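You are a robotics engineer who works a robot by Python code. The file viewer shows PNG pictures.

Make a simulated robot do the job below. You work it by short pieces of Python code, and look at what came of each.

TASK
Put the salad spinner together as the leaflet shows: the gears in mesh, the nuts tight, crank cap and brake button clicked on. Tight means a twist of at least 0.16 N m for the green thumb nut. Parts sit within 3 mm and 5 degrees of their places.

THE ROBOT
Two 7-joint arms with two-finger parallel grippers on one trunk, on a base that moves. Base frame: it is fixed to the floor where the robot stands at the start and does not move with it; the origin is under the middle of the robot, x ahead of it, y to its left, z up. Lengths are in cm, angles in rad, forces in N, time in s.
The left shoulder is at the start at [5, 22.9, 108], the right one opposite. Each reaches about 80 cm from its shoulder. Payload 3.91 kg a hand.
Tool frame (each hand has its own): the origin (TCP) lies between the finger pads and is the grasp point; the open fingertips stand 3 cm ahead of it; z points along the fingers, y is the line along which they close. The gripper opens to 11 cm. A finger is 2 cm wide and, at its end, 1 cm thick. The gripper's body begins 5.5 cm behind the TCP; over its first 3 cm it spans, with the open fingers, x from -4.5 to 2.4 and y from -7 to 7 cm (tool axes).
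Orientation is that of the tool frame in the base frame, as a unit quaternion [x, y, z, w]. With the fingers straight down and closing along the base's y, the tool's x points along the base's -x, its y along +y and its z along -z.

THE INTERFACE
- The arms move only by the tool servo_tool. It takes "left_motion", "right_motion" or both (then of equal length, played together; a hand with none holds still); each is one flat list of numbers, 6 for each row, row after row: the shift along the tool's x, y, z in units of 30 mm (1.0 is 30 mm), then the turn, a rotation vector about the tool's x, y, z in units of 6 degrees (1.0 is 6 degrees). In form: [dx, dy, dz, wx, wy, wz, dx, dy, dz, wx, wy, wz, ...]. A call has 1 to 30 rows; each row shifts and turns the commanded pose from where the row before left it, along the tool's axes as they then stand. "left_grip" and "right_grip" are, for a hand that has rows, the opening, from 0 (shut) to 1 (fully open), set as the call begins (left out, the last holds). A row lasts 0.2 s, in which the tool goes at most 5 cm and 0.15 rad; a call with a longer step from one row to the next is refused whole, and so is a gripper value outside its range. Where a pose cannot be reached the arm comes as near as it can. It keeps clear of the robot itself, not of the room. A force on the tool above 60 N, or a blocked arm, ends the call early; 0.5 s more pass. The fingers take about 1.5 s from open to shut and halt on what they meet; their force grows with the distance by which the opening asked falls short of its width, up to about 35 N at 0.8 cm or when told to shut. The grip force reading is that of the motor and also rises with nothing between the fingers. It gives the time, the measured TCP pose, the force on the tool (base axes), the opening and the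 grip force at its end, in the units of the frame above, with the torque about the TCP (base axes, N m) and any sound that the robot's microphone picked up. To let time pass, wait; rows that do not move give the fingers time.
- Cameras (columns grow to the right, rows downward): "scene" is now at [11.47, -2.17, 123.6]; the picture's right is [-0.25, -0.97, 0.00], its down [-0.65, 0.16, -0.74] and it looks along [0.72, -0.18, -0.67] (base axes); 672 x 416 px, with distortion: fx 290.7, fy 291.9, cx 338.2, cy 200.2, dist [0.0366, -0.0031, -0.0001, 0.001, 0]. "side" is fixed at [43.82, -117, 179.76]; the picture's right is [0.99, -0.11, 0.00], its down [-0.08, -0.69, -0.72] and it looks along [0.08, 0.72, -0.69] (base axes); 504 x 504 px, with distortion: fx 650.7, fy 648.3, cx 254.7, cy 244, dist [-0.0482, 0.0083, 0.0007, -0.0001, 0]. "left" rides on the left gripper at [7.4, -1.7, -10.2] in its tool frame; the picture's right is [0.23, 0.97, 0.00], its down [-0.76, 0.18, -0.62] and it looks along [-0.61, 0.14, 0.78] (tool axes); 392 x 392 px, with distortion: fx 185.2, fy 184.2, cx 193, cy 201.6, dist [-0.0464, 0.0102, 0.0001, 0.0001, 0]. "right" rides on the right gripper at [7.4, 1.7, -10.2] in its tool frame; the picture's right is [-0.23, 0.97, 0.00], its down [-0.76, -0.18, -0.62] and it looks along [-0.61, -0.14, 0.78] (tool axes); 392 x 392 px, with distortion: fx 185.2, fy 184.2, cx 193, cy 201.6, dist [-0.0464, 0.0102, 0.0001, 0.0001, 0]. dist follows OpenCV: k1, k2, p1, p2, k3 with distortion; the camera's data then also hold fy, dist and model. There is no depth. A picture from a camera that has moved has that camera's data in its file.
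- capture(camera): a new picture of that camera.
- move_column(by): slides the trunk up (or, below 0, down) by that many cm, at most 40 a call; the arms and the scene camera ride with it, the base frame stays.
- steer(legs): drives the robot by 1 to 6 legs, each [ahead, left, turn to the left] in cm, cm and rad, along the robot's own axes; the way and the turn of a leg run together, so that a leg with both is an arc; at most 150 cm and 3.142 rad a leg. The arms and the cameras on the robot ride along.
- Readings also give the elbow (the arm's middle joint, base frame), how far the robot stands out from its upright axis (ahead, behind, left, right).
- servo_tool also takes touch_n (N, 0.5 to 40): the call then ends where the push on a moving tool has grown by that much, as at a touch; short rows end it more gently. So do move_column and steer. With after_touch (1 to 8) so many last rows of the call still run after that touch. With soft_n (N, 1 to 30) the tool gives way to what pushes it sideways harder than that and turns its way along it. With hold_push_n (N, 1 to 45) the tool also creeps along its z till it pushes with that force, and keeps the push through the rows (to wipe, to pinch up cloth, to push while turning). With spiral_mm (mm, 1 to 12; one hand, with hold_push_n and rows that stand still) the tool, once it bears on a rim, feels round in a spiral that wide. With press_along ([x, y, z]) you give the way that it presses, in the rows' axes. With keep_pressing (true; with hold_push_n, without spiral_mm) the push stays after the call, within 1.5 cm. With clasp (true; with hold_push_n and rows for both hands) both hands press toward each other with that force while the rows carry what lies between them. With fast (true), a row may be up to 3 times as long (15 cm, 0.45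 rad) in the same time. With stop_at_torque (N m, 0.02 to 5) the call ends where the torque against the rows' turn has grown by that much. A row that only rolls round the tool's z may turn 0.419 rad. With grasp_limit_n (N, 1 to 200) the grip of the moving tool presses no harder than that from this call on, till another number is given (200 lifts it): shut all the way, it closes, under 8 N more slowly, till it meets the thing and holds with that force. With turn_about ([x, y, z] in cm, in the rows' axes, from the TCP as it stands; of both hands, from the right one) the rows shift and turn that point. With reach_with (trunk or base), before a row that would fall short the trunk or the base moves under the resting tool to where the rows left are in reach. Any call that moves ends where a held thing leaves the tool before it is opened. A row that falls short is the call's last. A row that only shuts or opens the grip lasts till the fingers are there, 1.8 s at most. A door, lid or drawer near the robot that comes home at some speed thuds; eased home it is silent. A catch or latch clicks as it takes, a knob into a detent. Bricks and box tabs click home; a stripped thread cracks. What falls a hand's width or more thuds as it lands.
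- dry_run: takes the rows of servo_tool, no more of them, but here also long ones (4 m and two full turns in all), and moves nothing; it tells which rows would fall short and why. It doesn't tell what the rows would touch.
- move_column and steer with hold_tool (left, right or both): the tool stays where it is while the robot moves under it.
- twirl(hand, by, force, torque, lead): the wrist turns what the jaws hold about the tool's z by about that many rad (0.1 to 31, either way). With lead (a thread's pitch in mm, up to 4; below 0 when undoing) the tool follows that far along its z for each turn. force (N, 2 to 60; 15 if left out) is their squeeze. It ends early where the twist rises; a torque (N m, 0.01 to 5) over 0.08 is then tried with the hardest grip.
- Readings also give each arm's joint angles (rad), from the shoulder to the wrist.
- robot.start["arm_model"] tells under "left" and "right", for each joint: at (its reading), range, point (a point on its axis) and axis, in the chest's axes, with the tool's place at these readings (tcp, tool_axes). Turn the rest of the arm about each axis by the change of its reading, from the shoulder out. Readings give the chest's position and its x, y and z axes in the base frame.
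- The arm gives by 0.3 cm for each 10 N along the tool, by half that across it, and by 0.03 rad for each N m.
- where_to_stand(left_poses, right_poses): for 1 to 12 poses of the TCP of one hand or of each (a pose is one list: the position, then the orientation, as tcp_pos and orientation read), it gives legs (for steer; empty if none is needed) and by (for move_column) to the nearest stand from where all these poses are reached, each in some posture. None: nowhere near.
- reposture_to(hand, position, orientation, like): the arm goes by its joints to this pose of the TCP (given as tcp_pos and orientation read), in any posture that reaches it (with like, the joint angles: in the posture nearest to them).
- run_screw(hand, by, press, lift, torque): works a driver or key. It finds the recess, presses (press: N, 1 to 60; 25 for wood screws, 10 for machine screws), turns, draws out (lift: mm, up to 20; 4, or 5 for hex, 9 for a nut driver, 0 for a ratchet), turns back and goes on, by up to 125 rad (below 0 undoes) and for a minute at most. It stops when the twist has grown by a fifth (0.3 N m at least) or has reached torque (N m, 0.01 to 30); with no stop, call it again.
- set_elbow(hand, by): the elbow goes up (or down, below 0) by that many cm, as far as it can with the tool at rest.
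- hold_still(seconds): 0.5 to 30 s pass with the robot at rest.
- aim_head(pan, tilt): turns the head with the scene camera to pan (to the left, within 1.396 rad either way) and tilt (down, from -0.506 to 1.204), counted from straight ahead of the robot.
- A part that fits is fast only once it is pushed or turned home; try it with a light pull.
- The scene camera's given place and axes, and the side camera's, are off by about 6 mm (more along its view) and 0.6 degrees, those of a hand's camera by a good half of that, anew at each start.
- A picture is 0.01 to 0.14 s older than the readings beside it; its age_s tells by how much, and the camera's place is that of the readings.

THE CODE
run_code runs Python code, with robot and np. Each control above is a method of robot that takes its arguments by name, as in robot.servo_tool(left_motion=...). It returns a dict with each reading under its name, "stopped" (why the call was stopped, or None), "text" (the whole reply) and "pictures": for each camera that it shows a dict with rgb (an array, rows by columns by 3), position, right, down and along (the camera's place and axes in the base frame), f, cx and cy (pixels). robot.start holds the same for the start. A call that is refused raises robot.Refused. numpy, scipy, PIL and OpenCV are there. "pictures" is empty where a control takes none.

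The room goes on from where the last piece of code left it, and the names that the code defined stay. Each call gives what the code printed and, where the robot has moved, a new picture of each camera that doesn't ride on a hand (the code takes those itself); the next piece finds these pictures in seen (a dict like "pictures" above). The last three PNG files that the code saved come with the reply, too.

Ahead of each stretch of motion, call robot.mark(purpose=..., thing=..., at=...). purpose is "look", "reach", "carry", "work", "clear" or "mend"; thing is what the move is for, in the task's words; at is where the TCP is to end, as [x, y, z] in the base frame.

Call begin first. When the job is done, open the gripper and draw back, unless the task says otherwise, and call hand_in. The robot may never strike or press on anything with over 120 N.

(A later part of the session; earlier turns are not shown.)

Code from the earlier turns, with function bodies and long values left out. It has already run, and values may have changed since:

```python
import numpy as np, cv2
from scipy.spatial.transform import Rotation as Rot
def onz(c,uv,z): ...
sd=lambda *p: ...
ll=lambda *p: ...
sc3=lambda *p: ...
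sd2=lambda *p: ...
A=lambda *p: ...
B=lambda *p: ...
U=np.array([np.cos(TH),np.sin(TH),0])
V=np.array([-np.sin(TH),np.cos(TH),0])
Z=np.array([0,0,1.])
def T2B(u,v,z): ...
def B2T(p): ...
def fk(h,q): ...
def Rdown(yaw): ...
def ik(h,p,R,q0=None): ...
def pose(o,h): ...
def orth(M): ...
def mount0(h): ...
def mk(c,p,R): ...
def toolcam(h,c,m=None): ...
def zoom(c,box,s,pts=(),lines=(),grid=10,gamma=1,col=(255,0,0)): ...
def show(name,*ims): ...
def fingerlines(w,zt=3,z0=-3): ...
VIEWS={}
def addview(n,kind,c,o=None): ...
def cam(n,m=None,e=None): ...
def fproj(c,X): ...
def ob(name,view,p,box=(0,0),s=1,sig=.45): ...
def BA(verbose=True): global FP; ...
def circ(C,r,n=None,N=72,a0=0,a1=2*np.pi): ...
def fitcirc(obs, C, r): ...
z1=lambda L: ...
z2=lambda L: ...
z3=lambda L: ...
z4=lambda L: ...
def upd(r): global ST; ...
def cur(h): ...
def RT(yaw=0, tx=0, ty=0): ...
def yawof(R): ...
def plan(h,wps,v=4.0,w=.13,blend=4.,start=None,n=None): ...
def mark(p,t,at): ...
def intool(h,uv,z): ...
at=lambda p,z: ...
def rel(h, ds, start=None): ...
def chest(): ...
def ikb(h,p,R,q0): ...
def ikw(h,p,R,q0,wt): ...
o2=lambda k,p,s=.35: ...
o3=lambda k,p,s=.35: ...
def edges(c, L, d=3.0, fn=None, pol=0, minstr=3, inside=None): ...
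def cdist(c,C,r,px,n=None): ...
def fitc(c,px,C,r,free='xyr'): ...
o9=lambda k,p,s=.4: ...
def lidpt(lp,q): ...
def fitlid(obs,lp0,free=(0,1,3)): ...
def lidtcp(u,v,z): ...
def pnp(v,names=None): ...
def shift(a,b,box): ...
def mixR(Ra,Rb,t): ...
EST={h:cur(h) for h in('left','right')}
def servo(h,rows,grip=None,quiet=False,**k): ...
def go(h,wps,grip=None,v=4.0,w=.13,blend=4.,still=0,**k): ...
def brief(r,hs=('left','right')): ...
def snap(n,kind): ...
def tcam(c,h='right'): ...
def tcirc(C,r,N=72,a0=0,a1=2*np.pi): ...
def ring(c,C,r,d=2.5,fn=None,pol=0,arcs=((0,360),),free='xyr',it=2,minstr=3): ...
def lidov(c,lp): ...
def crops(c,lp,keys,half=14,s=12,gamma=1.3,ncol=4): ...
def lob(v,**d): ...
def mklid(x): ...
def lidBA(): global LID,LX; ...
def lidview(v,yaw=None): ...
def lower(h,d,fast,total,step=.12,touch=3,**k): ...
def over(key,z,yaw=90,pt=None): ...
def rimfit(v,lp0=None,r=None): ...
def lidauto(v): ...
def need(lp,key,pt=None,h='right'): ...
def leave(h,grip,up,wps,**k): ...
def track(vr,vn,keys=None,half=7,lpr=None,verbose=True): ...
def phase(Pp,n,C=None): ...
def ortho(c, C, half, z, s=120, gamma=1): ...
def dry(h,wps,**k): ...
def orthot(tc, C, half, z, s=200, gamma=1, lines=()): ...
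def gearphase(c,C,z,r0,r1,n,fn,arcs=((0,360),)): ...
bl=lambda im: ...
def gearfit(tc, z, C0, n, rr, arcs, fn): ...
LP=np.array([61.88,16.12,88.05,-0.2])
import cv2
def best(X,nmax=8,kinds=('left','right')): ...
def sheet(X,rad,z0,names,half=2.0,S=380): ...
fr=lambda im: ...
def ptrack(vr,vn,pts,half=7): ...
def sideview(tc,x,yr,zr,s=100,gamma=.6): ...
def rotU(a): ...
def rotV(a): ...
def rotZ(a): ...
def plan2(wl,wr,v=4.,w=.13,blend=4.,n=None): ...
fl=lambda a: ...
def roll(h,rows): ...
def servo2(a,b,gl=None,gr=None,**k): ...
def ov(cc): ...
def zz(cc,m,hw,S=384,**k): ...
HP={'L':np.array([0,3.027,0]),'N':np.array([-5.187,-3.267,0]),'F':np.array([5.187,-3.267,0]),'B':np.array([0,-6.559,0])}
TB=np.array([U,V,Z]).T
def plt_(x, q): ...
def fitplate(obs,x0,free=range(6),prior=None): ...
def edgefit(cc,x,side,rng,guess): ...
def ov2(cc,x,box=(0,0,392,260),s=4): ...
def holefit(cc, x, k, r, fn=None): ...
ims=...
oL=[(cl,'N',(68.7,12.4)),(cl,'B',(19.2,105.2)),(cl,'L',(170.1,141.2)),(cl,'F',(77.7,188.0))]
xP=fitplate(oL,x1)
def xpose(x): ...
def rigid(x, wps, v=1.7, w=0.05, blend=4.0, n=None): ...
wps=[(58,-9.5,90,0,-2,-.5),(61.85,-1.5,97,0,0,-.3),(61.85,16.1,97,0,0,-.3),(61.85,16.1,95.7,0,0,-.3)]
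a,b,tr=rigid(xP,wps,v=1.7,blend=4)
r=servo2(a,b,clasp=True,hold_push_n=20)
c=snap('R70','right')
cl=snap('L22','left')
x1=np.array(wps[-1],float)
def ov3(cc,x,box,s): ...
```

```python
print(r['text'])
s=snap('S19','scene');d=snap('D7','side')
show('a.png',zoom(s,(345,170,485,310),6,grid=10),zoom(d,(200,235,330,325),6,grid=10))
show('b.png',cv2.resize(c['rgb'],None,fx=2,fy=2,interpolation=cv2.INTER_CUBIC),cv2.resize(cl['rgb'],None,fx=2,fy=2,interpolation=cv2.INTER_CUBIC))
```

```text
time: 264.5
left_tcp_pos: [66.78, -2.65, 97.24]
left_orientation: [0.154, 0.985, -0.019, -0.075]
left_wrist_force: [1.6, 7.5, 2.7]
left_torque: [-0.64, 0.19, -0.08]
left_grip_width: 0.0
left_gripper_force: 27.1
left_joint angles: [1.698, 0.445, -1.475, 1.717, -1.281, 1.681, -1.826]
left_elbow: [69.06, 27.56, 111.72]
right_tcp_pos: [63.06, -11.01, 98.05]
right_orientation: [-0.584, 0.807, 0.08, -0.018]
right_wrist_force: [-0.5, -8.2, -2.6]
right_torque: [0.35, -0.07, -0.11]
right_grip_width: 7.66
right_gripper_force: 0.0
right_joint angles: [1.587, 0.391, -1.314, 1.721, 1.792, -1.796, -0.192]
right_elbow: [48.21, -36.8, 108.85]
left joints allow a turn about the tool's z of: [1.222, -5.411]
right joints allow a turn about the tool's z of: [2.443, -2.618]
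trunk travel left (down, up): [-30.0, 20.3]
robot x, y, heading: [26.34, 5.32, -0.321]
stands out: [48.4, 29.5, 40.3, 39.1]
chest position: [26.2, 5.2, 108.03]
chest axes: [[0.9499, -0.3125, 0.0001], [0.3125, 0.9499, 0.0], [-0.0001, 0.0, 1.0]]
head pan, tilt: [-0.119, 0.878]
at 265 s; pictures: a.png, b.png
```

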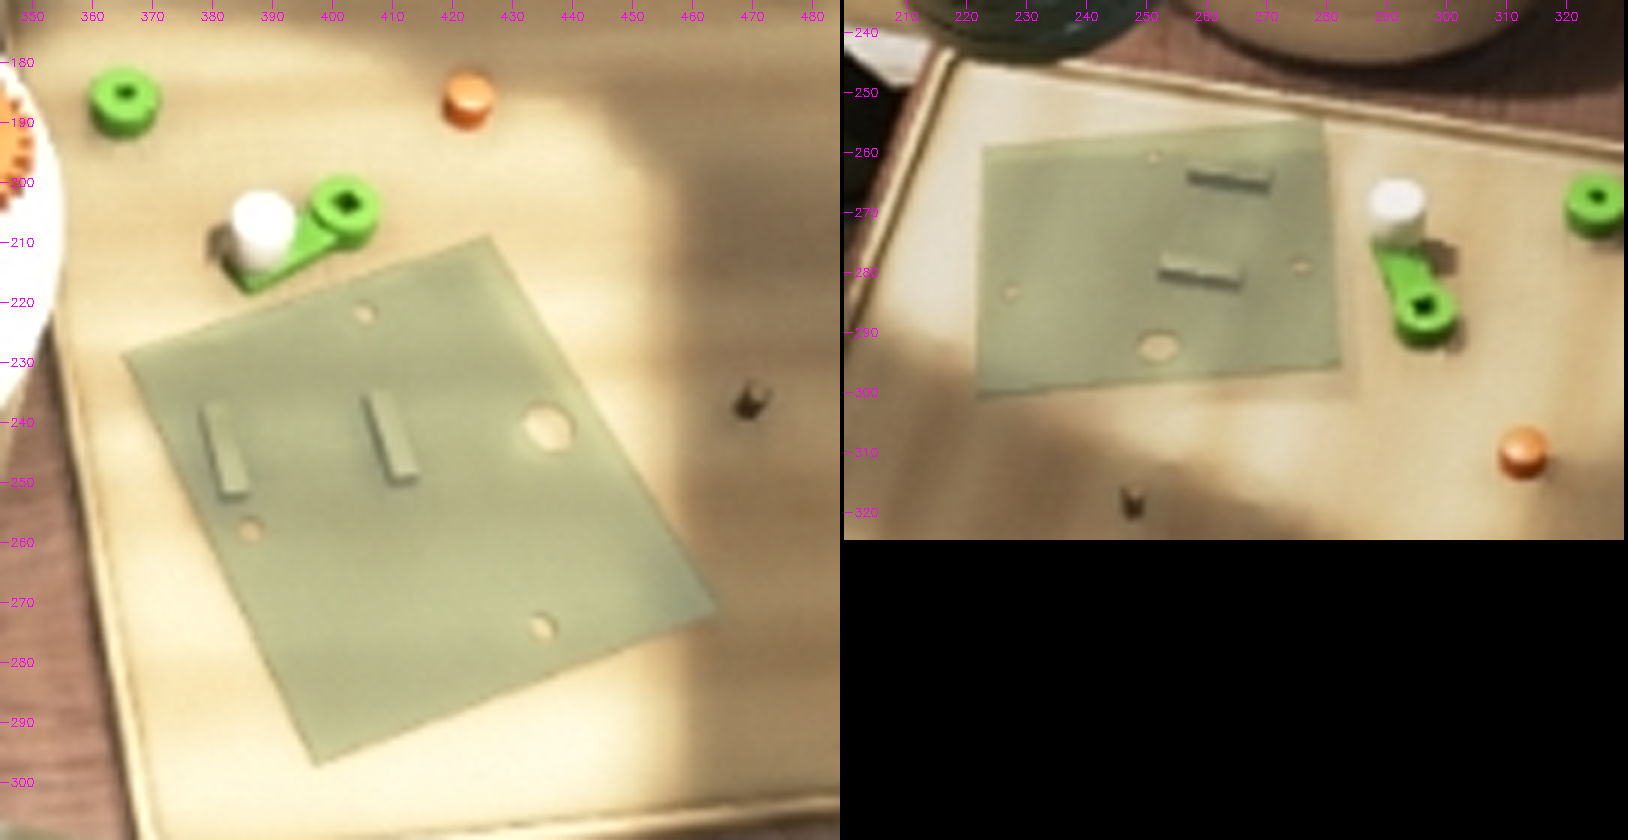

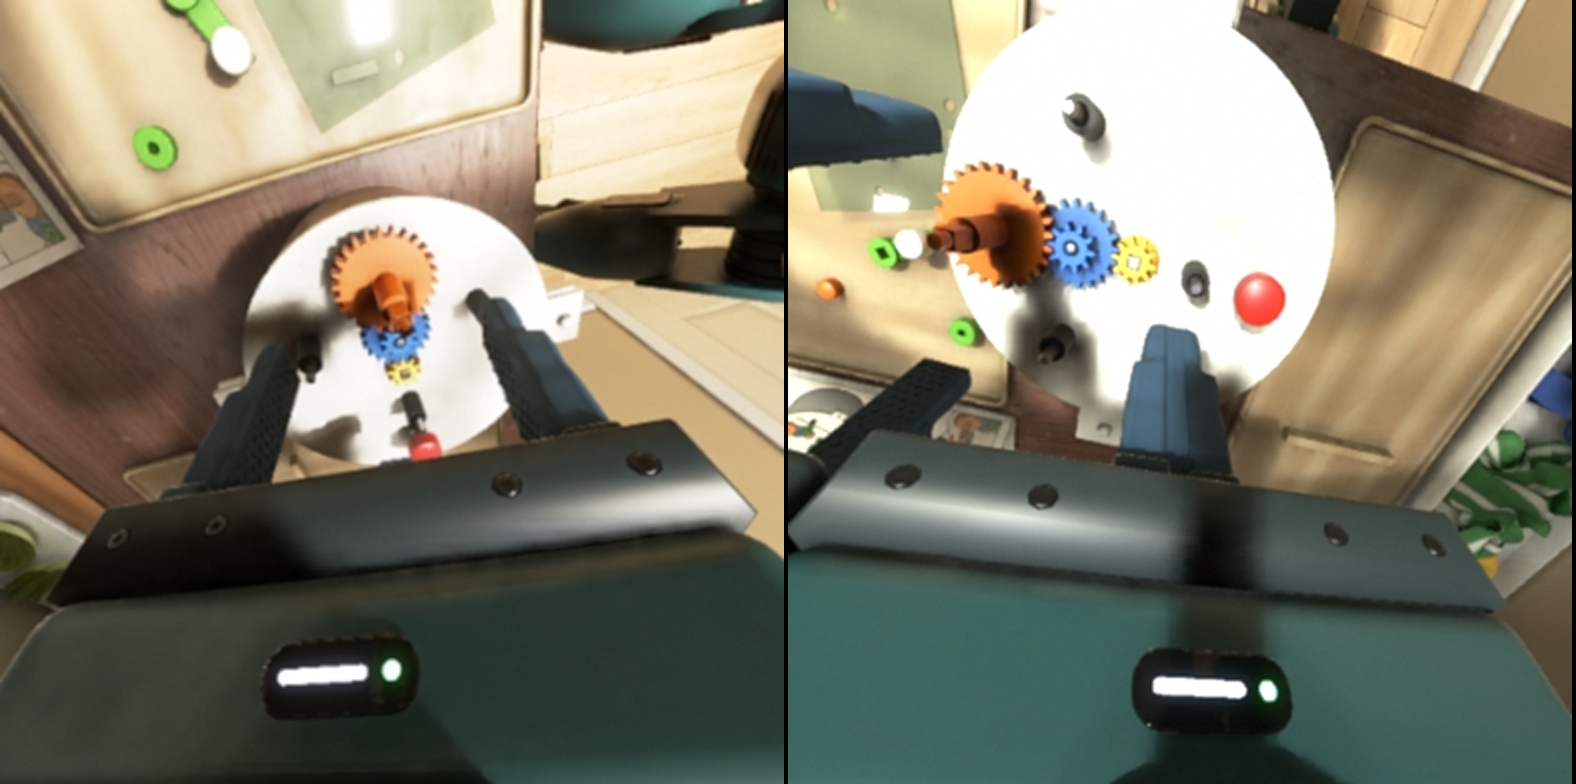

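```python
HP.update({'nr':np.array([-6.38,-8.25,0]),'fr':np.array([6.38,-8.25,0]),'fl':np.array([6.38,4.22,0]),'nl':np.array([-6.38,4.22,0])})
show('a.png',zoom(c,(110,0,270,80),9,grid=10),)
show('b.png',zoom(cl,(0,0,100,115),9,grid=10))
obs=[(s,'L',(386.5,258.0)),(s,'F',(405.3,221.7)),(s,'N',(435.0,274.2)),(s,'B',(436.0,241.0)),(s,'fl',(364.8,229.0)),(s,'fr',(426.0,208.8)),(s,'nr',(464.0,271.3)),(s,'nl',(397.5,297.6)),
(d,'L',(251.3,261.0)),(d,'N',(227.3,283.3)),(d,'F',(276.0,279.0)),(d,'B',(252.0,292.5)),(d,'nl',(222.6,259.2)),(d,'fl',(279.3,254.7)),(d,'fr',(282.5,295.3)),(d,'nr',(221.5,301.3))]
xN=fitplate(obs,np.array([57,-2,77.2,0,-4,15.]))
for k in('nr','fr','fl','nl'): print(k,B2T(plt_(xN,HP[k])).round(2))
```

```text
plate [57.56 -1.93 77.41 -0.44 -6.31 13.69] res [-0.1  0.3 -0.   0.3 -0.3  0.2 -0.3 -0.   0.3 -0.2 -0.   0.2  0.9 -0.1 -0.4 -0.6 -0.3 -0.2  0.3  0.1 -0.2 -0.1 -0.  -0.1 -0.2  0.6  0.1 -0.4  0.2
  0.2  0.3 -0.2]
nr [ 53.35 -11.45  76.9 ]
fr [65.67 -8.43 78.27]
fl [62.73  3.68 78.01]
nl [50.41  0.67 76.64]
at 265 s; pictures: a.png, b.png
```

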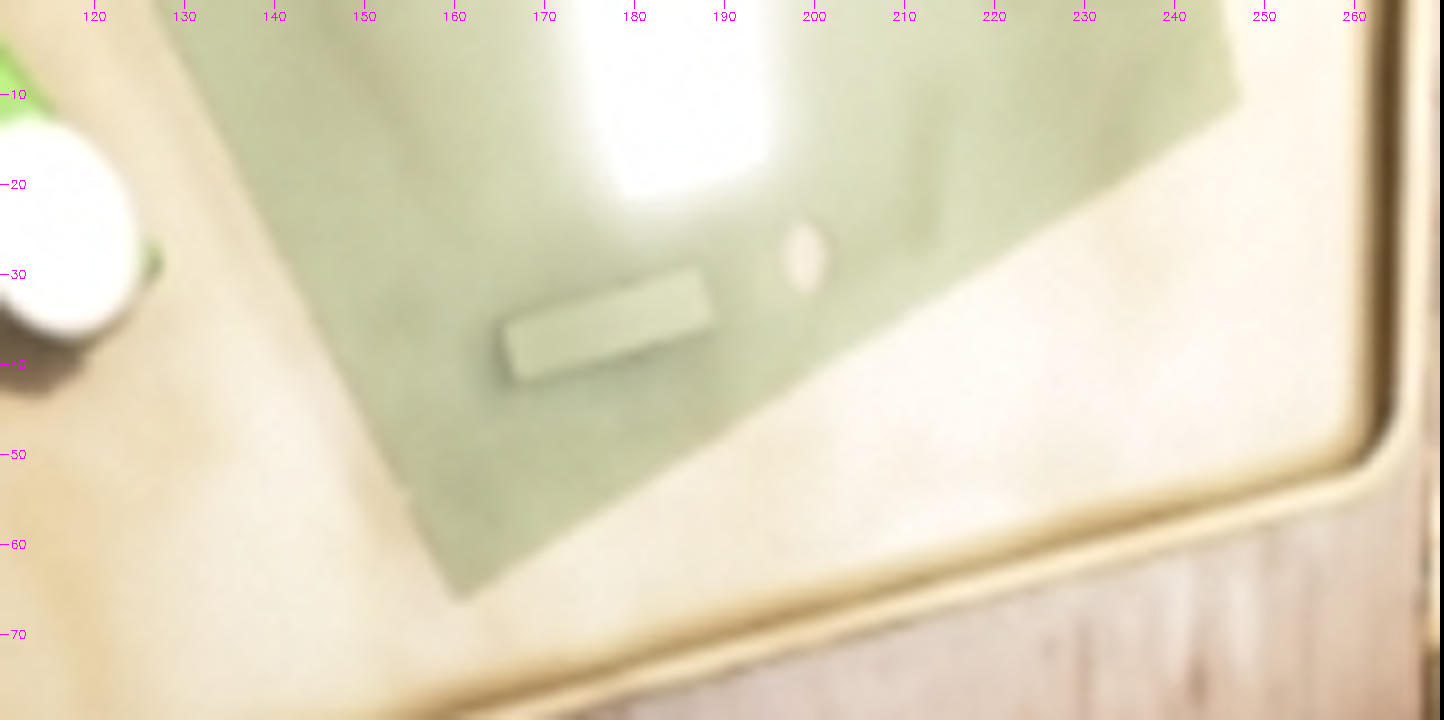

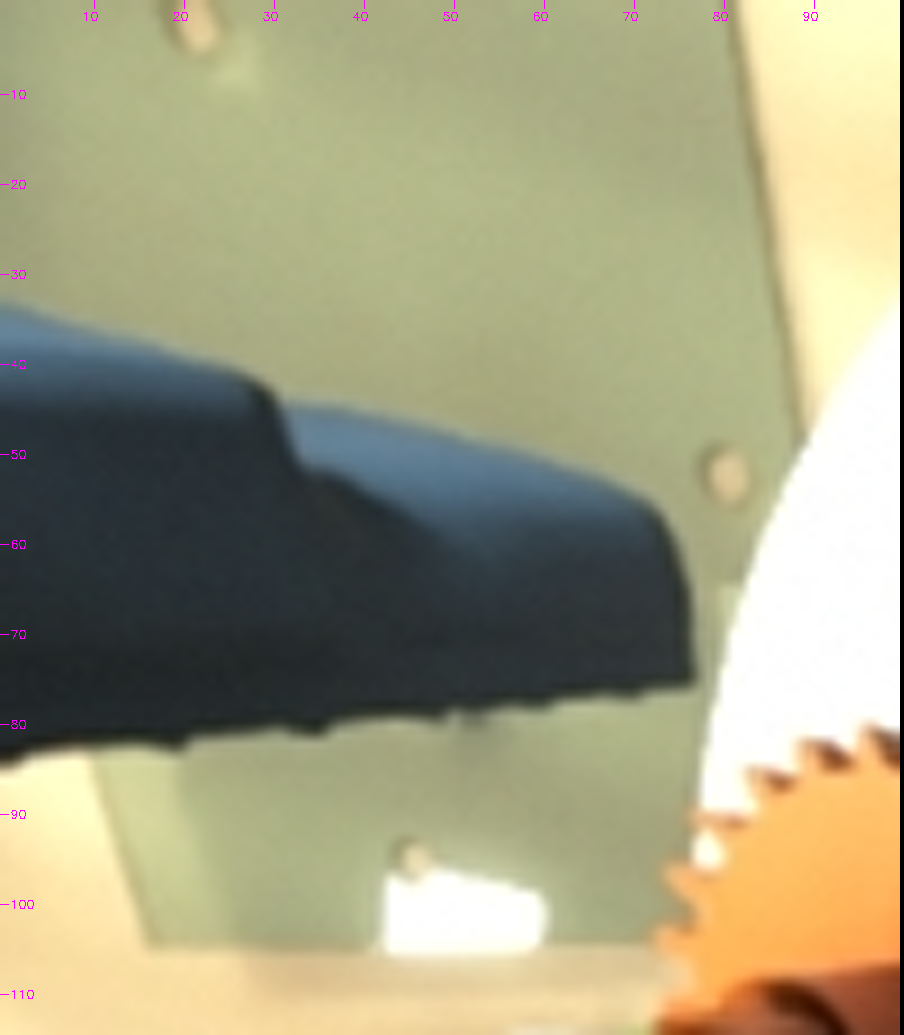

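```python
obs2=obs+[(c,'fl',(160.5,66.5)),(c,'nl',(247.3,10.7)),(c,'L',(198.9,28.0)),(cl,'L',(80.7,52.3)),(cl,'F',(45.6,95.0)),(cl,'fr',(16.3,104.7))]
xN2=fitplate(obs2,xN)
for k in('nr','fr','fl','nl'): print(k,B2T(plt_(xN2,HP[k])).round(2))
def hookpose(x,th,s_,g,ug=4.3,back=0):
    P,Q=xpose(x);t=np.radians(th);z=np.cos(t)*Q[:,1]-np.sin(t)*Q[:,2];xx=-Q[:,0];R=np.c_[xx,np.cross(z,xx),z]
    E=P+Q@np.array([ug,-8.25-back,-.15]);return E-R@np.array([0,-g/2,2.98-s_]),R
def lows(p,R,g):
    pts={'tip':[(sx,-g/2-1.05,2.98) for sx in(-1,1)],'step':[(sx,-g/2-1.6,.2) for sx in(-1,1)],'body':[(sx,-7,zz_) for sx in(-4.5,2.4) for zz_ in(-5.5,-8.5)],'cam':[(10.4,0,-10)]}
    return {k:min([B2T(p+R@np.array(q)) for q in v],key=lambda a:a[2]).round(2).tolist() for k,v in pts.items()}
for th in(45,50,55):
    for s_ in(.5,.7):
        p,R=hookpose(xN2,th,s_,2.2);print(th,s_,B2T(p).round(2),lows(p,R,2.2))
# final pose on the lid
xF=np.array([61.85,16.1,90.35,0,0,-.3]);pF,RF=hookpose(xF,0,2.1,.3);print(B2T(pF))
pH,RH=hookpose(xN2,50,.6,2.2)
q0=np.array(r['right_joint angles'])
dry('right',[(T2B(64,2,100),mixR(EST['right'][1],RH,.15)),(pH+T2B(0,-3,10),RH),(pH,RH),(pH+T2B(-1,5,9),RH),(T2B(65,-4,97),RF),(at(pF,96.5),RF),(pF,RF)],v=4)
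```

```text
plate [57.53 -1.95 77.47 -0.39 -6.57 13.49] res [ 0.1  0.2  0.3  0.2 -0.1  0.3  0.1  0.1  0.6 -0.4  0.4  0.2  1.1  0.2 -0.4 -0.5 -0.5 -0.4  0.   0.  -0.5 -0.3 -0.3 -0.2 -0.3  0.5  0.  -0.6 -0.1
  0.  -0.  -0.3  0.5 -0.4 -0.4  0.3  0.5 -0.4  0.2  0.5  0.7  1.1  0.2  0.8]
nr [ 53.28 -11.46  76.92]
fr [65.61 -8.48 78.36]
fl [62.71  3.65 78.11]
nl [50.39  0.67 76.67]
45 0.5 [63.55 -9.93 80.51] {'tip': [62.87, -9.57, 76.78], 'step': [63.23, -11.87, 78.39], 'body': [63.41, -19.08, 79.36], 'cam': [54.35, -19.28, 86.5]}
45 0.7 [63.54 -9.79 80.37] {'tip': [62.85, -9.43, 76.64], 'step': [63.22, -11.73, 78.25], 'body': [63.4, -18.94, 79.22], 'cam': [54.33, -19.14, 86.36]}
50 0.5 [63.49 -9.71 80.58] {'tip': [62.88, -9.66, 76.82], 'step': [63.19, -11.82, 78.63], 'body': [63.28, -18.92, 80.2], 'cam': [54.07, -18.44, 87.15]}
50 0.7 [63.48 -9.59 80.42] {'tip': [62.87, -9.53, 76.67], 'step': [63.18, -11.69, 78.47], 'body': [63.26, -18.8, 80.05], 'cam': [54.06, -18.31, 86.99]}
55 0.5 [63.43 -9.49 80.63] {'tip': [62.9, -9.75, 76.87], 'step': [63.15, -11.75, 78.86], 'body': [63.13, -18.7, 81.03], 'cam': [53.79, -17.55, 87.71]}
55 0.7 [63.43 -9.38 80.46] {'tip': [62.89, -9.64, 76.7], 'step': [63.14, -11.64, 78.69], 'body': [63.12, -18.58, 80.86], 'cam': [53.78, -17.43, 87.55]}
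[66.102  6.948 90.35 ]
every row is in reach
at 265 s; pictures: scene, side
```

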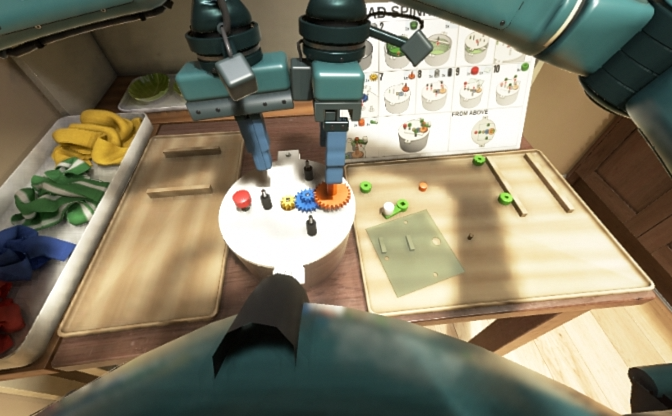

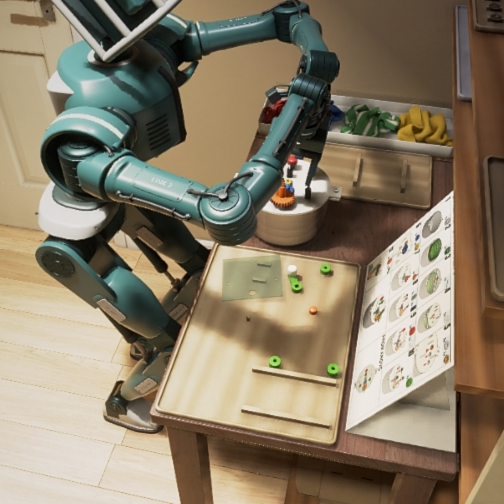

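```python
pH,RH=hookpose(xN2,50,.6,2.2,back=1.3);pH=pH+[0,0,1.3]
R0=EST['right'][1];RL0=EST['left'][1]
wr=[(T2B(63.6,5,99.5),mixR(R0,RH,.03)),(T2B(64.3,-7,96),mixR(R0,RH,.55)),(pH+T2B(.5,-1.5,5),RH),(pH,RH)]
wl=[(T2B(63.3,24.6,97.6),RT(0))]
b=plan('right',wr,v=3.5,w=.13,blend=4,start=EST['right']);a=plan('left',wl,v=2.5,start=EST['left']);a=np.vstack([a,np.zeros((len(b)-len(a),6))])
print(len(b));print(np.c_[roll('left',a),roll('right',b)].round(1))
txt=robot.dry_run(left_motion=fl(a),right_motion=fl(b))['text'];print(txt)
if 'every row' in txt:
    mark('mend','clear cover plate',pH)
    r=servo2(a,b,gr=2.2)
    c=snap('R71','right');s=snap('S20','scene')
    show('a.png',ov2(c,xN2,(60,90,392,270),4.5))
```

```text
15
[[ 64.   19.7  97.3  63.4   7.9  98.6]
 [ 63.7  21.8  97.4  63.6   4.6  99. ]
 [ 63.4  23.7  97.5  63.7   2.8  98.8]
 [ 63.3  24.6  97.6  63.8   0.8  98.3]
 [ 63.3  24.6  97.6  64.   -1.3  97.7]
 [ 63.3  24.6  97.6  64.1  -3.4  97.1]
 [ 63.3  24.6  97.6  64.2  -5.3  96.2]
 [ 63.3  24.6  97.6  64.3  -7.   95.1]
 [ 63.3  24.6  97.6  64.3  -8.3  93.6]
 [ 63.3  24.6  97.6  64.3  -9.5  91.8]
 [ 63.3  24.6  97.6  64.3 -10.6  90. ]
 [ 63.3  24.6  97.6  64.3 -11.4  88.2]
 [ 63.3  24.6  97.6  64.2 -11.9  86. ]
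 [ 63.3  24.6  97.6  63.9 -11.3  83.1]
 [ 63.3  24.6  97.6  63.8 -10.9  81.8]]
every row is in reach
left est [63.31 24.54 97.6 ] meas-pred [ 0.02 -0.19  0.01]
right est [ 63.87 -10.95  81.89] meas-pred [ 0.26 -0.11  0.22]
left uvz [63.32 24.41 97.61] yaw 0.1 zdir [-0.005  0.017] F [ 0.8 -0.1 -0.6] T [-0.    0.01  0.01] w 0.0 gf 27.1 q [ 1.74  0.61 -1.49  1.92 -1.38  1.7  -1.82]
right uvz [ 64.05 -11.03  82.05] yaw 14.1 zdir [-0.064  0.626] F [-0.4 -0.   0.5] T [ 0.03 -0.01  0.03] w 2.17 gf 0.1 q [ 1.07  1.2  -1.33  1.8   2.01 -1.13  0.1 ]
  t 268.0 []
at 268 s; pictures: scene, side, a.png
```

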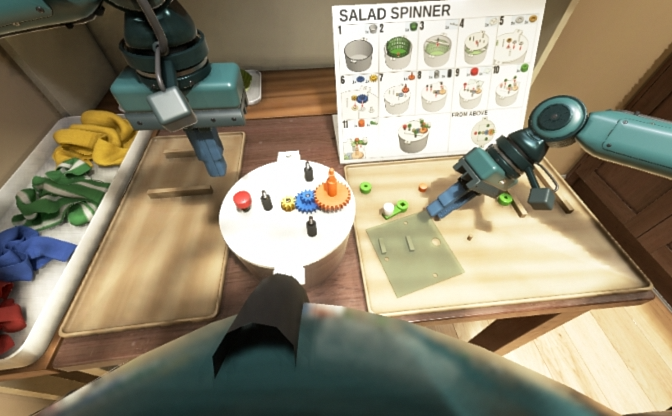

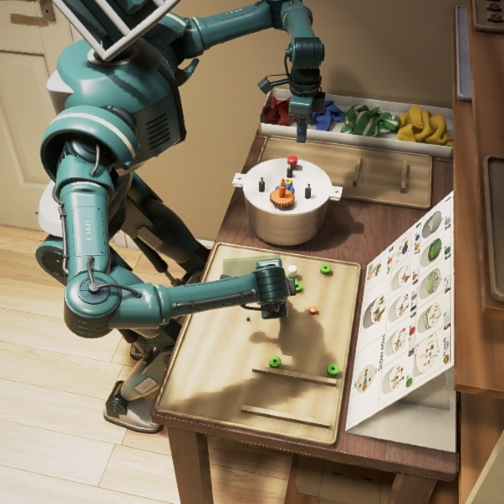

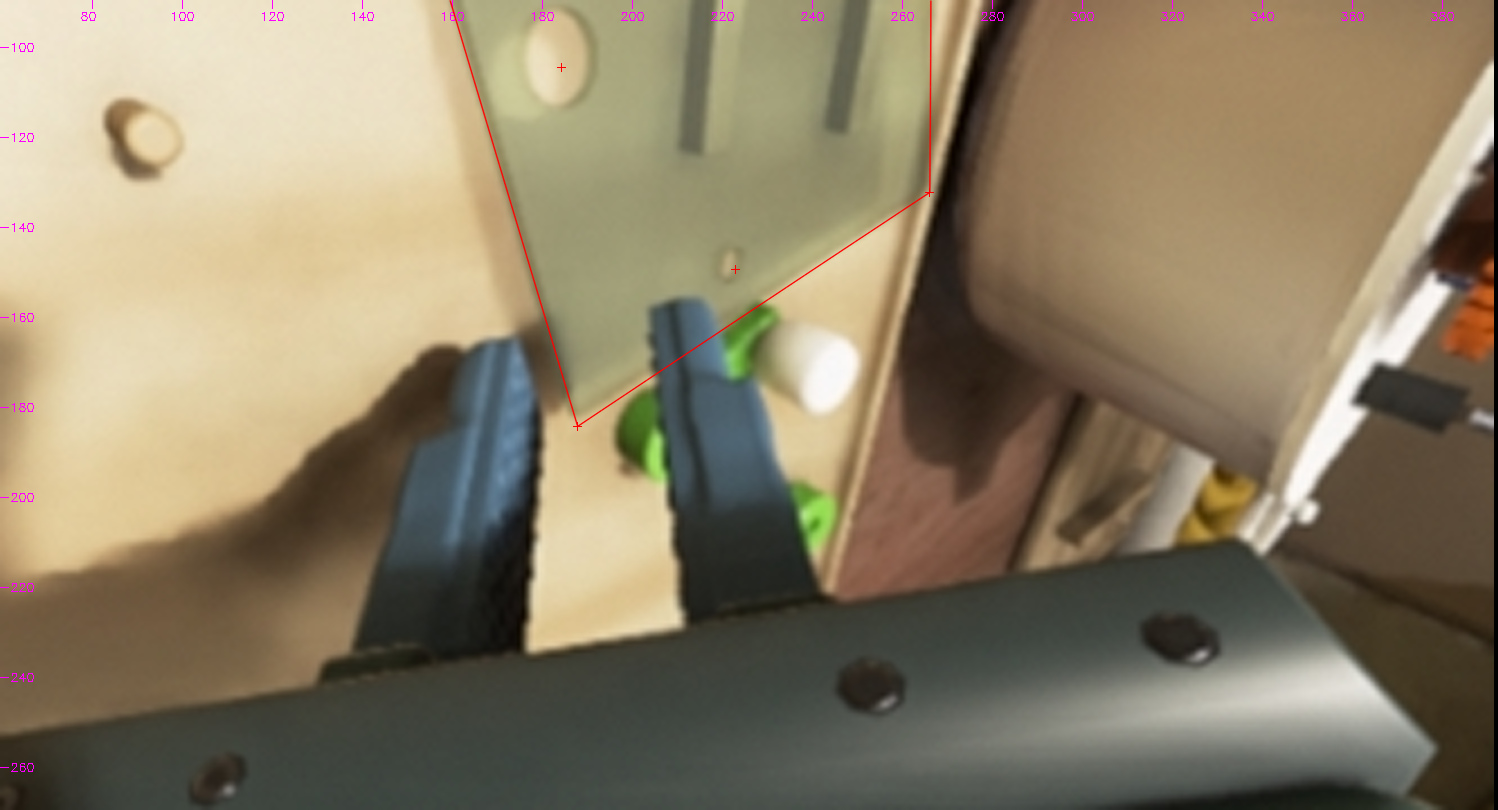

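```python
show('a.png',ov2(c,xN2,(110,0,300,200),5),zoom(c,(110,0,300,200),4,grid=20))
ims=[zz(c,(183,102),16,gamma=1.5),zz(c,(222,148),8,gamma=1.5),zz(c,(187,180),10,gamma=1.5),zz(c,(263,130),10,gamma=1.5)]
show('b.png',*ims)
print({k:fproj(c,plt_(xN2,HP[k])).round(1) for k in HP})
```

```text
{'L': array([259.4,  73.3]), 'N': array([202.3,   7.5]), 'F': array([222.8, 149.3]), 'B': array([184.3, 104.6]), 'nr': array([128.7, -13.3]), 'fr': array([187.9, 184.2]), 'fl': array([266.1, 132.2]), 'nl': array([266.7, -22. ])}
at 268 s; pictures: a.png, b.png
```

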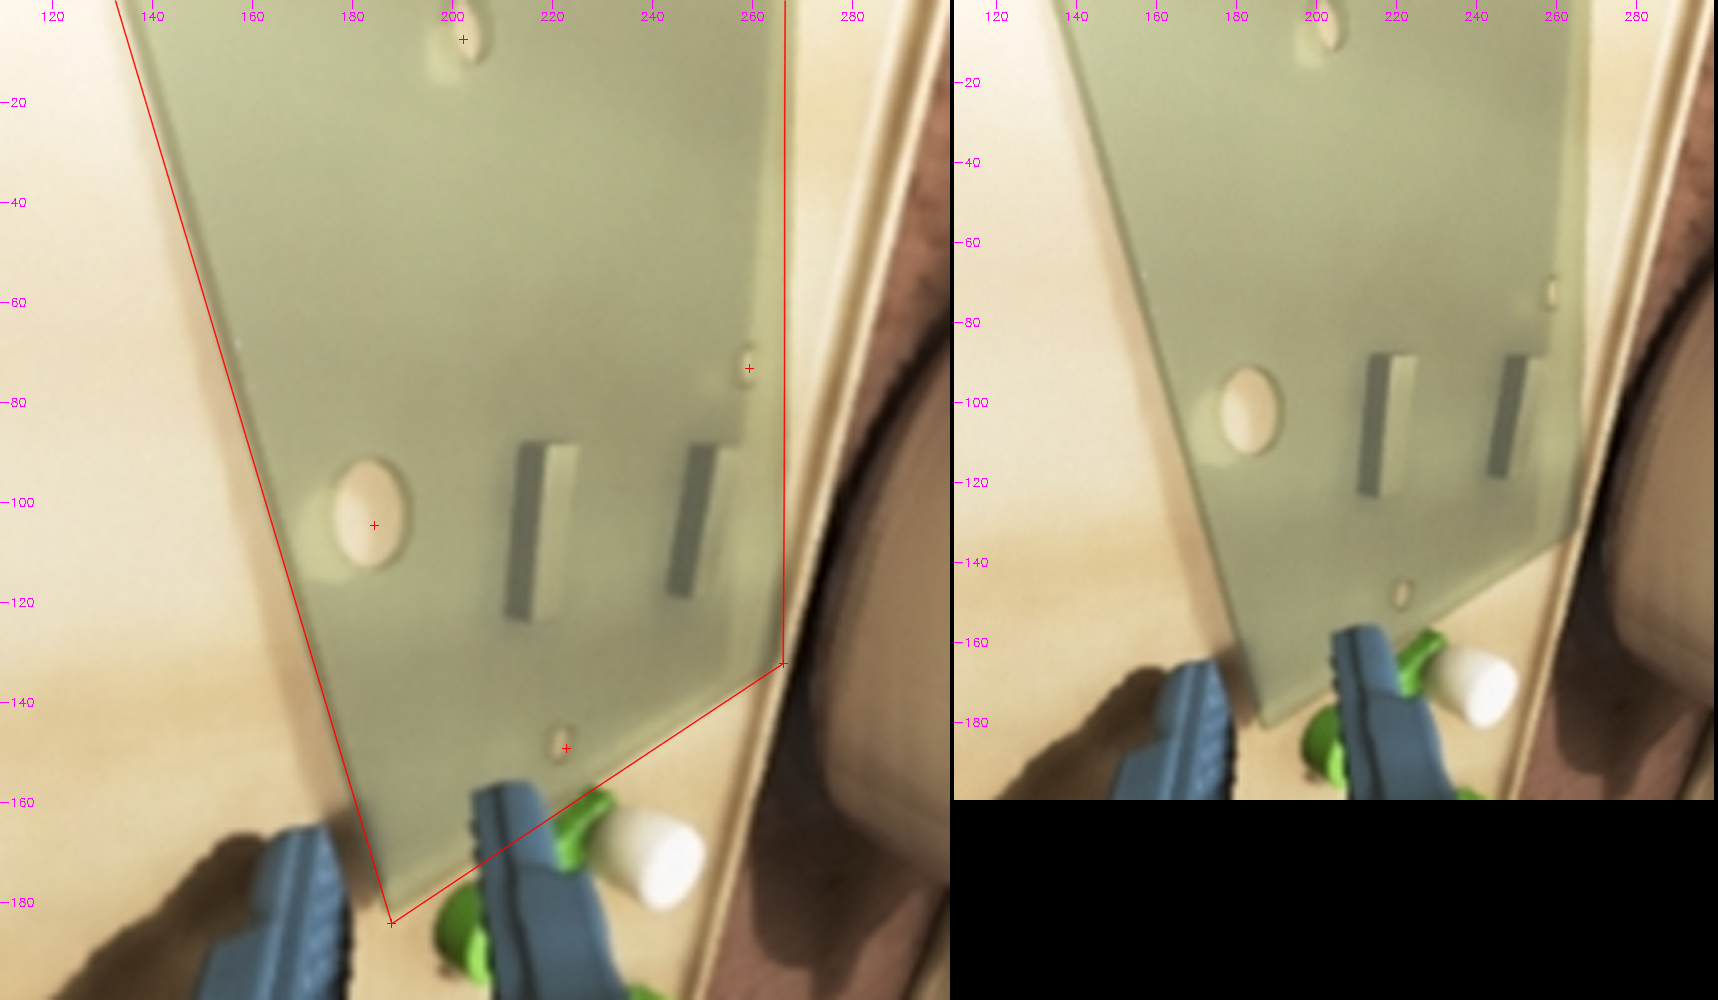

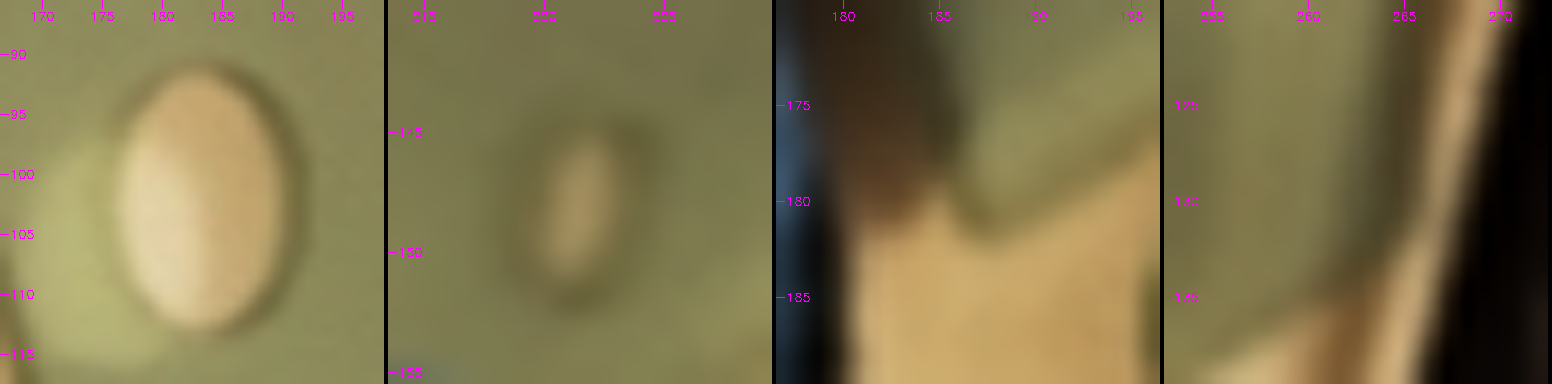

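```python
oR=[(c,'B',(183.2,102.2)),(c,'F',(221.5,148.1)),(c,'fr',(186.7,181.3)),(c,'fl',(265.3,132.0)),(c,'L',(259.2,72.5)),(c,'N',(203.8,5.3))]
xH=fitplate(oR,xN2)
for k in('nr','fr','fl','nl'): print(k,B2T(plt_(xH,HP[k])).round(2))
xH=fitplate(oR,xN2,prior=np.array([0,0,0,1.5,1.5,0]))
for k in('nr','fr','fl','nl'): print(k,B2T(plt_(xH,HP[k])).round(2))
print('prop top',B2T(onz(c,np.array([93.3,119.8]),77.75)),'base',B2T(onz(c,np.array([88.2,117.0]),76.58)))
for s_ in(.4,.5,.6):
    p,R=hookpose(xH,50,s_,2.2);print(s_,B2T(p).round(2),lows(p,R,2.2))
print(B2T(EST['right'][0]),B2T(cur('right')[0]))
# strips
for nm,uvs in(('right strip near top-right',[(218.5,88.5)]),):
    print(nm,B2T(onz(c,np.array(uvs[0]),77.35)))
print('strip base',B2T(onz(c,np.array([213.3,87.8]),76.58)))
```

```text
plate [57.45 -1.84 77.37  0.01 -5.68 12.86] res [ 0.7 -0.1  0.1 -0.4 -0.6  0.4 -0.1 -0.2  0.3  0.2 -0.4  0.1]
nr [ 53.09 -11.3   76.83]
fr [65.47 -8.47 78.08]
fl [62.7   3.69 77.95]
nl [50.32  0.85 76.69]
plate [57.45 -1.84 77.35 -0.22 -6.23 12.63] res [ 0.7 -0.5  0.4 -0.4 -0.3  0.5 -0.1 -0.  -0.   0.3 -0.6  0.1 -0.   0.  -0.   0.3  0.5 -0. ]
nr [ 53.06 -11.29  76.79]
fr [65.44 -8.5  78.16]
fl [62.72  3.67 77.97]
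nl [50.34  0.88 76.6 ]
prop top [ 59.355 -14.956  77.75 ] base [ 59.386 -14.939  76.58 ]
0.4 [63.32 -9.77 80.47] {'tip': [62.69, -9.7, 76.72], 'step': [62.98, -11.87, 78.52], 'body': [62.97, -18.97, 80.07], 'cam': [53.81, -18.38, 87.07]}
0.5 [63.32 -9.71 80.39] {'tip': [62.68, -9.63, 76.64], 'step': [62.97, -11.8, 78.44], 'body': [62.96, -18.91, 79.99], 'cam': [53.8, -18.31, 86.99]}
0.6 [63.31 -9.64 80.32] {'tip': [62.68, -9.57, 76.56], 'step': [62.97, -11.74, 78.36], 'body': [62.95, -18.85, 79.91], 'cam': [53.8, -18.25, 86.92]}
[ 63.868 -10.947  81.895] [ 64.052 -11.027  82.05 ]
right strip near top-right [58.073 -4.495 77.35 ]
strip base [58.074 -4.347 76.58 ]
at 268 s; pictures: none, as the robot has not moved
```

```python
yawH=np.radians(12.7);e1=np.cos(yawH)*U+np.sin(yawH)*V;e2=-np.sin(yawH)*U+np.cos(yawH)*V
def Rtool(th,e1=e1,e2=e2):
    t=np.radians(th);z=np.cos(t)*e2-np.sin(t)*Z;return np.c_[-e1,np.cross(z,-e1),z]
RH=Rtool(50);g=2.17
E0=plt_(xH,np.array([4.3,-8.25,-.15]));print('edge',B2T(E0))
tipc=at(E0-.25*e2,76.58+.68+.25)   # pad corner: 0.25 outside the edge
p1=tipc-RH@np.array([0,-g/2,2.98]);print(B2T(p1),lows(p1,RH,g))
mark('mend','clear cover plate',p1+.65*e2-[0,0,.2])
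rows=plan('right',[(p1+[0,0,.3],RH)],v=.5,start=EST['right'])
dn=lambda d:np.r_[RH.T@d/3,0,0,0]
rows=np.vstack([rows]+[dn(-.09*Z)]*10+[dn(.04*Z)])
r=servo('right',rows,touch_n=2.5,after_touch=1);print(lows(*EST['right'],g))
c=snap('R72','right')
show('a.png',ov2(c,xH,(130,110,260,215),9))
```

```text
edge [63.435 -8.951 77.791]
[ 63.728 -10.253  80.49 ] {'tip': [64.64, -9.76, 76.84], 'step': [65.13, -11.91, 78.61], 'body': [70.07, -17.94, 80.2], 'cam': [55.0, -18.81, 88.15]}
right uvz [ 63.62 -10.15  80.32] yaw 13.0 zdir [-0.142  0.626] F [-0.1 -0.1 -0.1] T [-0.02  0.03  0.01] w 2.17 gf 0.0 q [ 1.06  1.14 -1.34  1.74  2.02 -1.17  0.15]
  t 271.5 ['a touch in row 14; it went on from row 15']
  est [ 63.7  -10.22  80.05] meas-pred [-0.11  0.11  0.39]
{'tip': [62.66, -10.17, 76.39], 'step': [63.15, -12.32, 78.17], 'body': [63.33, -19.43, 79.76], 'cam': [54.97, -18.79, 87.7]}
at 272 s; pictures: scene, side, a.png
```

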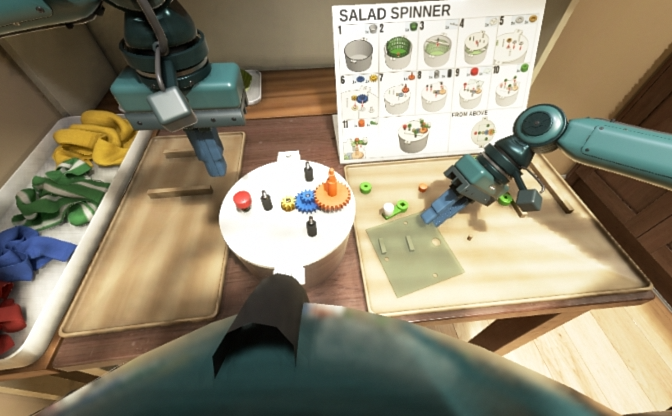

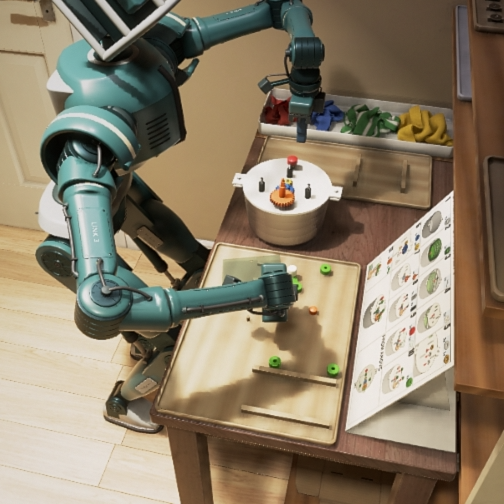

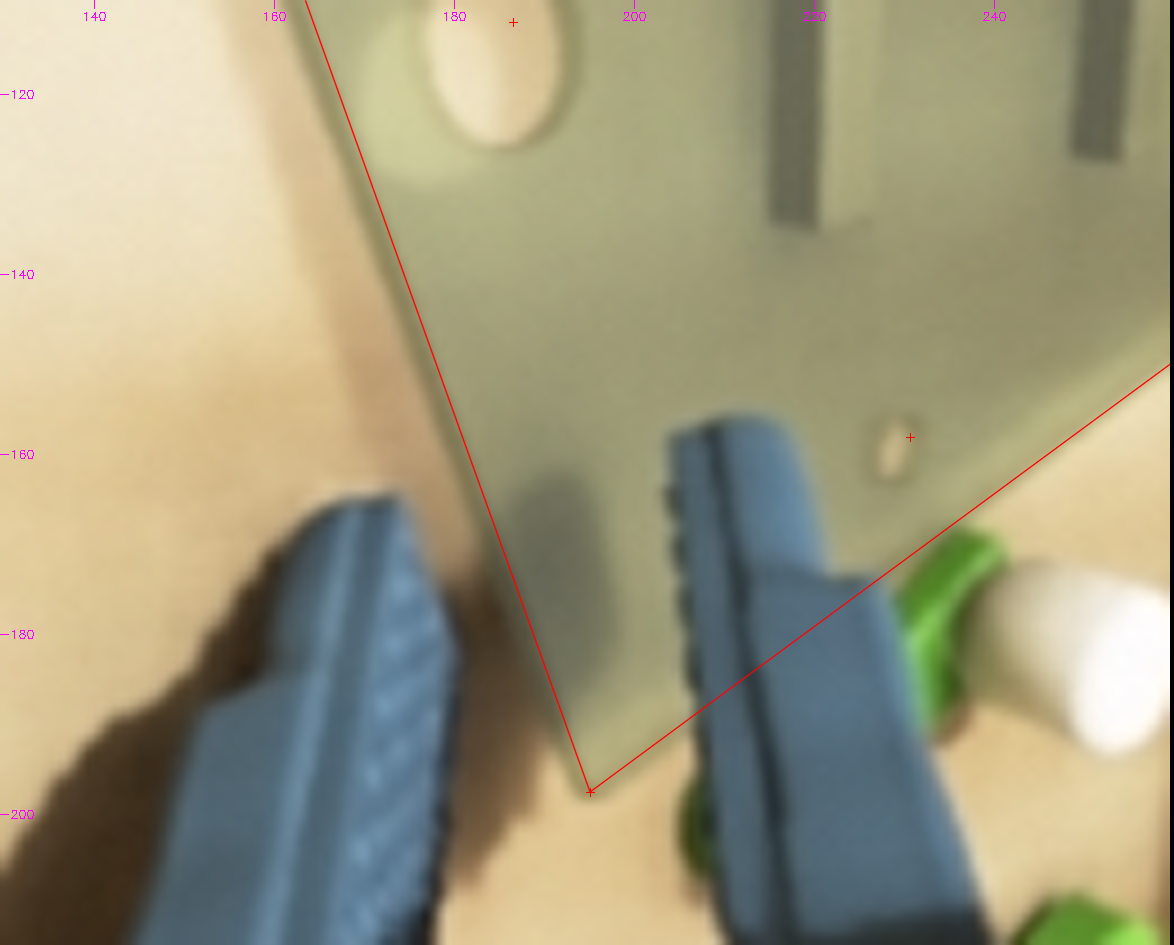

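```python
EST['right']=cur('right');VIEWS['R72']['p'],VIEWS['R72']['R']=EST['right'];c=cam('R72')
ims=[zz(c,fproj(c,plt_(xH,HP[k])),hw,gamma=1.5) for k,hw in(('B',18),('F',8),('L',10),('fr',10))]
show('b.png',*ims)
show('a.png',ov2(c,xH,(110,0,300,210),5))
```

```text
at 272 s; pictures: b.png, a.png
```

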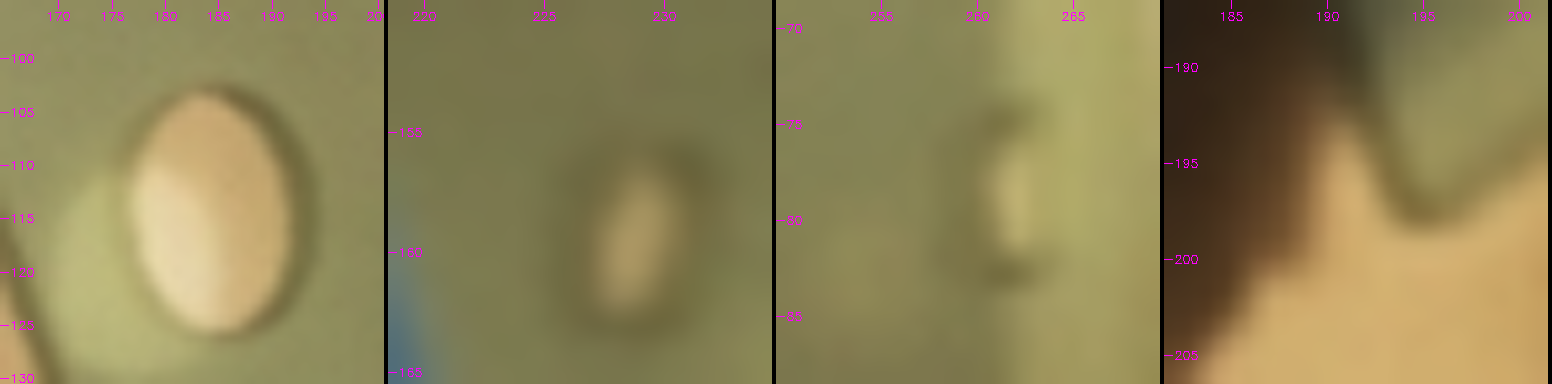

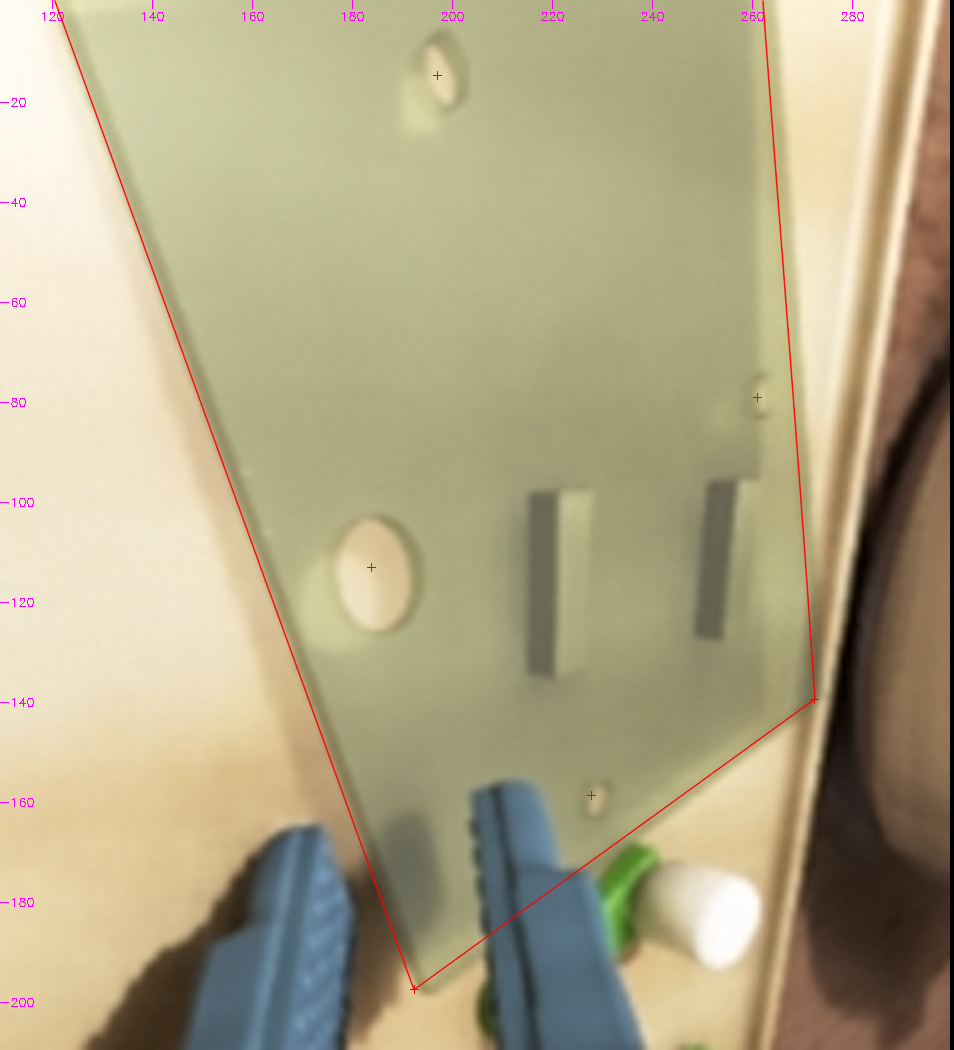

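```python
oR=[(c,'B',(184.4,114.3)),(c,'F',(228.7,159.5)),(c,'fr',(194.2,198.3)),(c,'L',(261.7,78.7)),(c,'N',(197.7,14.3))]
xH2=fitplate(oR,xH,prior=np.array([0,0,0,1.5,1.5,0]))
def edge_in_tool(x):
    p,R=EST['right']
    for ug in(3.3,4.3,5.3):
        q=R.T@(plt_(x,np.array([ug,-8.25,-.15]))-p);d=R.T@e2;adv=(q[1]+g/2)/d[1]
        print(ug,'tool',q.round(2),'advance to touch %.2f'%adv,'s %.2f'%(2.98-(q[2]-adv*d[2])))
    P,Q=xpose(x);print('plate normal in tool',(R.T@Q[:,2]).round(3),'angle %.1f'%np.degrees(np.arctan2(-(R.T@Q[:,2])[2],(R.T@Q[:,2])[1])))
edge_in_tool(xH2)
```

```text
plate [57.45 -1.89 77.48 -0.33 -6.17 13.18] res [ 0.3 -0.1  0.3 -0.3 -0.5  0.3  0.1 -0.1 -0.2  0.2  0.  -0.   0.  -0.2  0.1  0. ]
3.3 tool [ 0.85 -0.68  2.68] advance to touch 0.53 s 0.64
4.3 tool [-0.15 -0.61  2.6 ] advance to touch 0.62 s 0.78
5.3 tool [-1.14 -0.54  2.53] advance to touch 0.71 s 0.91
plate normal in tool [ 0.102  0.652 -0.751] angle 49.1
at 272 s; pictures: none, as the robot has not moved
```

```python
RH=EST['right'][1];dn=lambda d:np.r_[RH.T@d/3,0,0,0]
Lw=12.47;adv=lambda h:Lw-np.sqrt(Lw**2-h**2)
h0=1.2;hs=[1.2,1.45,1.95,2.65,3.35,3.9,4.2]
rows=[dn(.3*e2+.02*Z),dn(.3*e2),dn(.2*e2)]
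for i in range(1,len(hs)): rows.append(dn((hs[i]-hs[i-1])*Z+(adv(hs[i])-adv(hs[i-1])+.1*(hs[i]-hs[i-1]))*e2))
mark('mend','clear cover plate',EST['right'][0]+3*Z+1.8*e2)
r=servo('right',rows)
c=snap('R73','right');s=snap('S21','scene')
show('a.png',zoom(c,(90,0,300,230),4,grid=20),zoom(s,(345,170,485,310),6,grid=10))
```

```text
right uvz [63.39 -8.4  83.23] yaw 13.0 zdir [-0.142  0.626] F [-0.4 -0.1  0. ] T [-0.02 -0.01 -0.03] w 2.17 gf 0.0 q [ 1.1   1.15 -1.32  1.82  2.02 -1.19  0.26]
  t 273.6 []
  est [63.28 -8.41 83.31] meas-pred [ 0.15  0.02 -0.11]
at 274 s; pictures: scene, side, a.png
```

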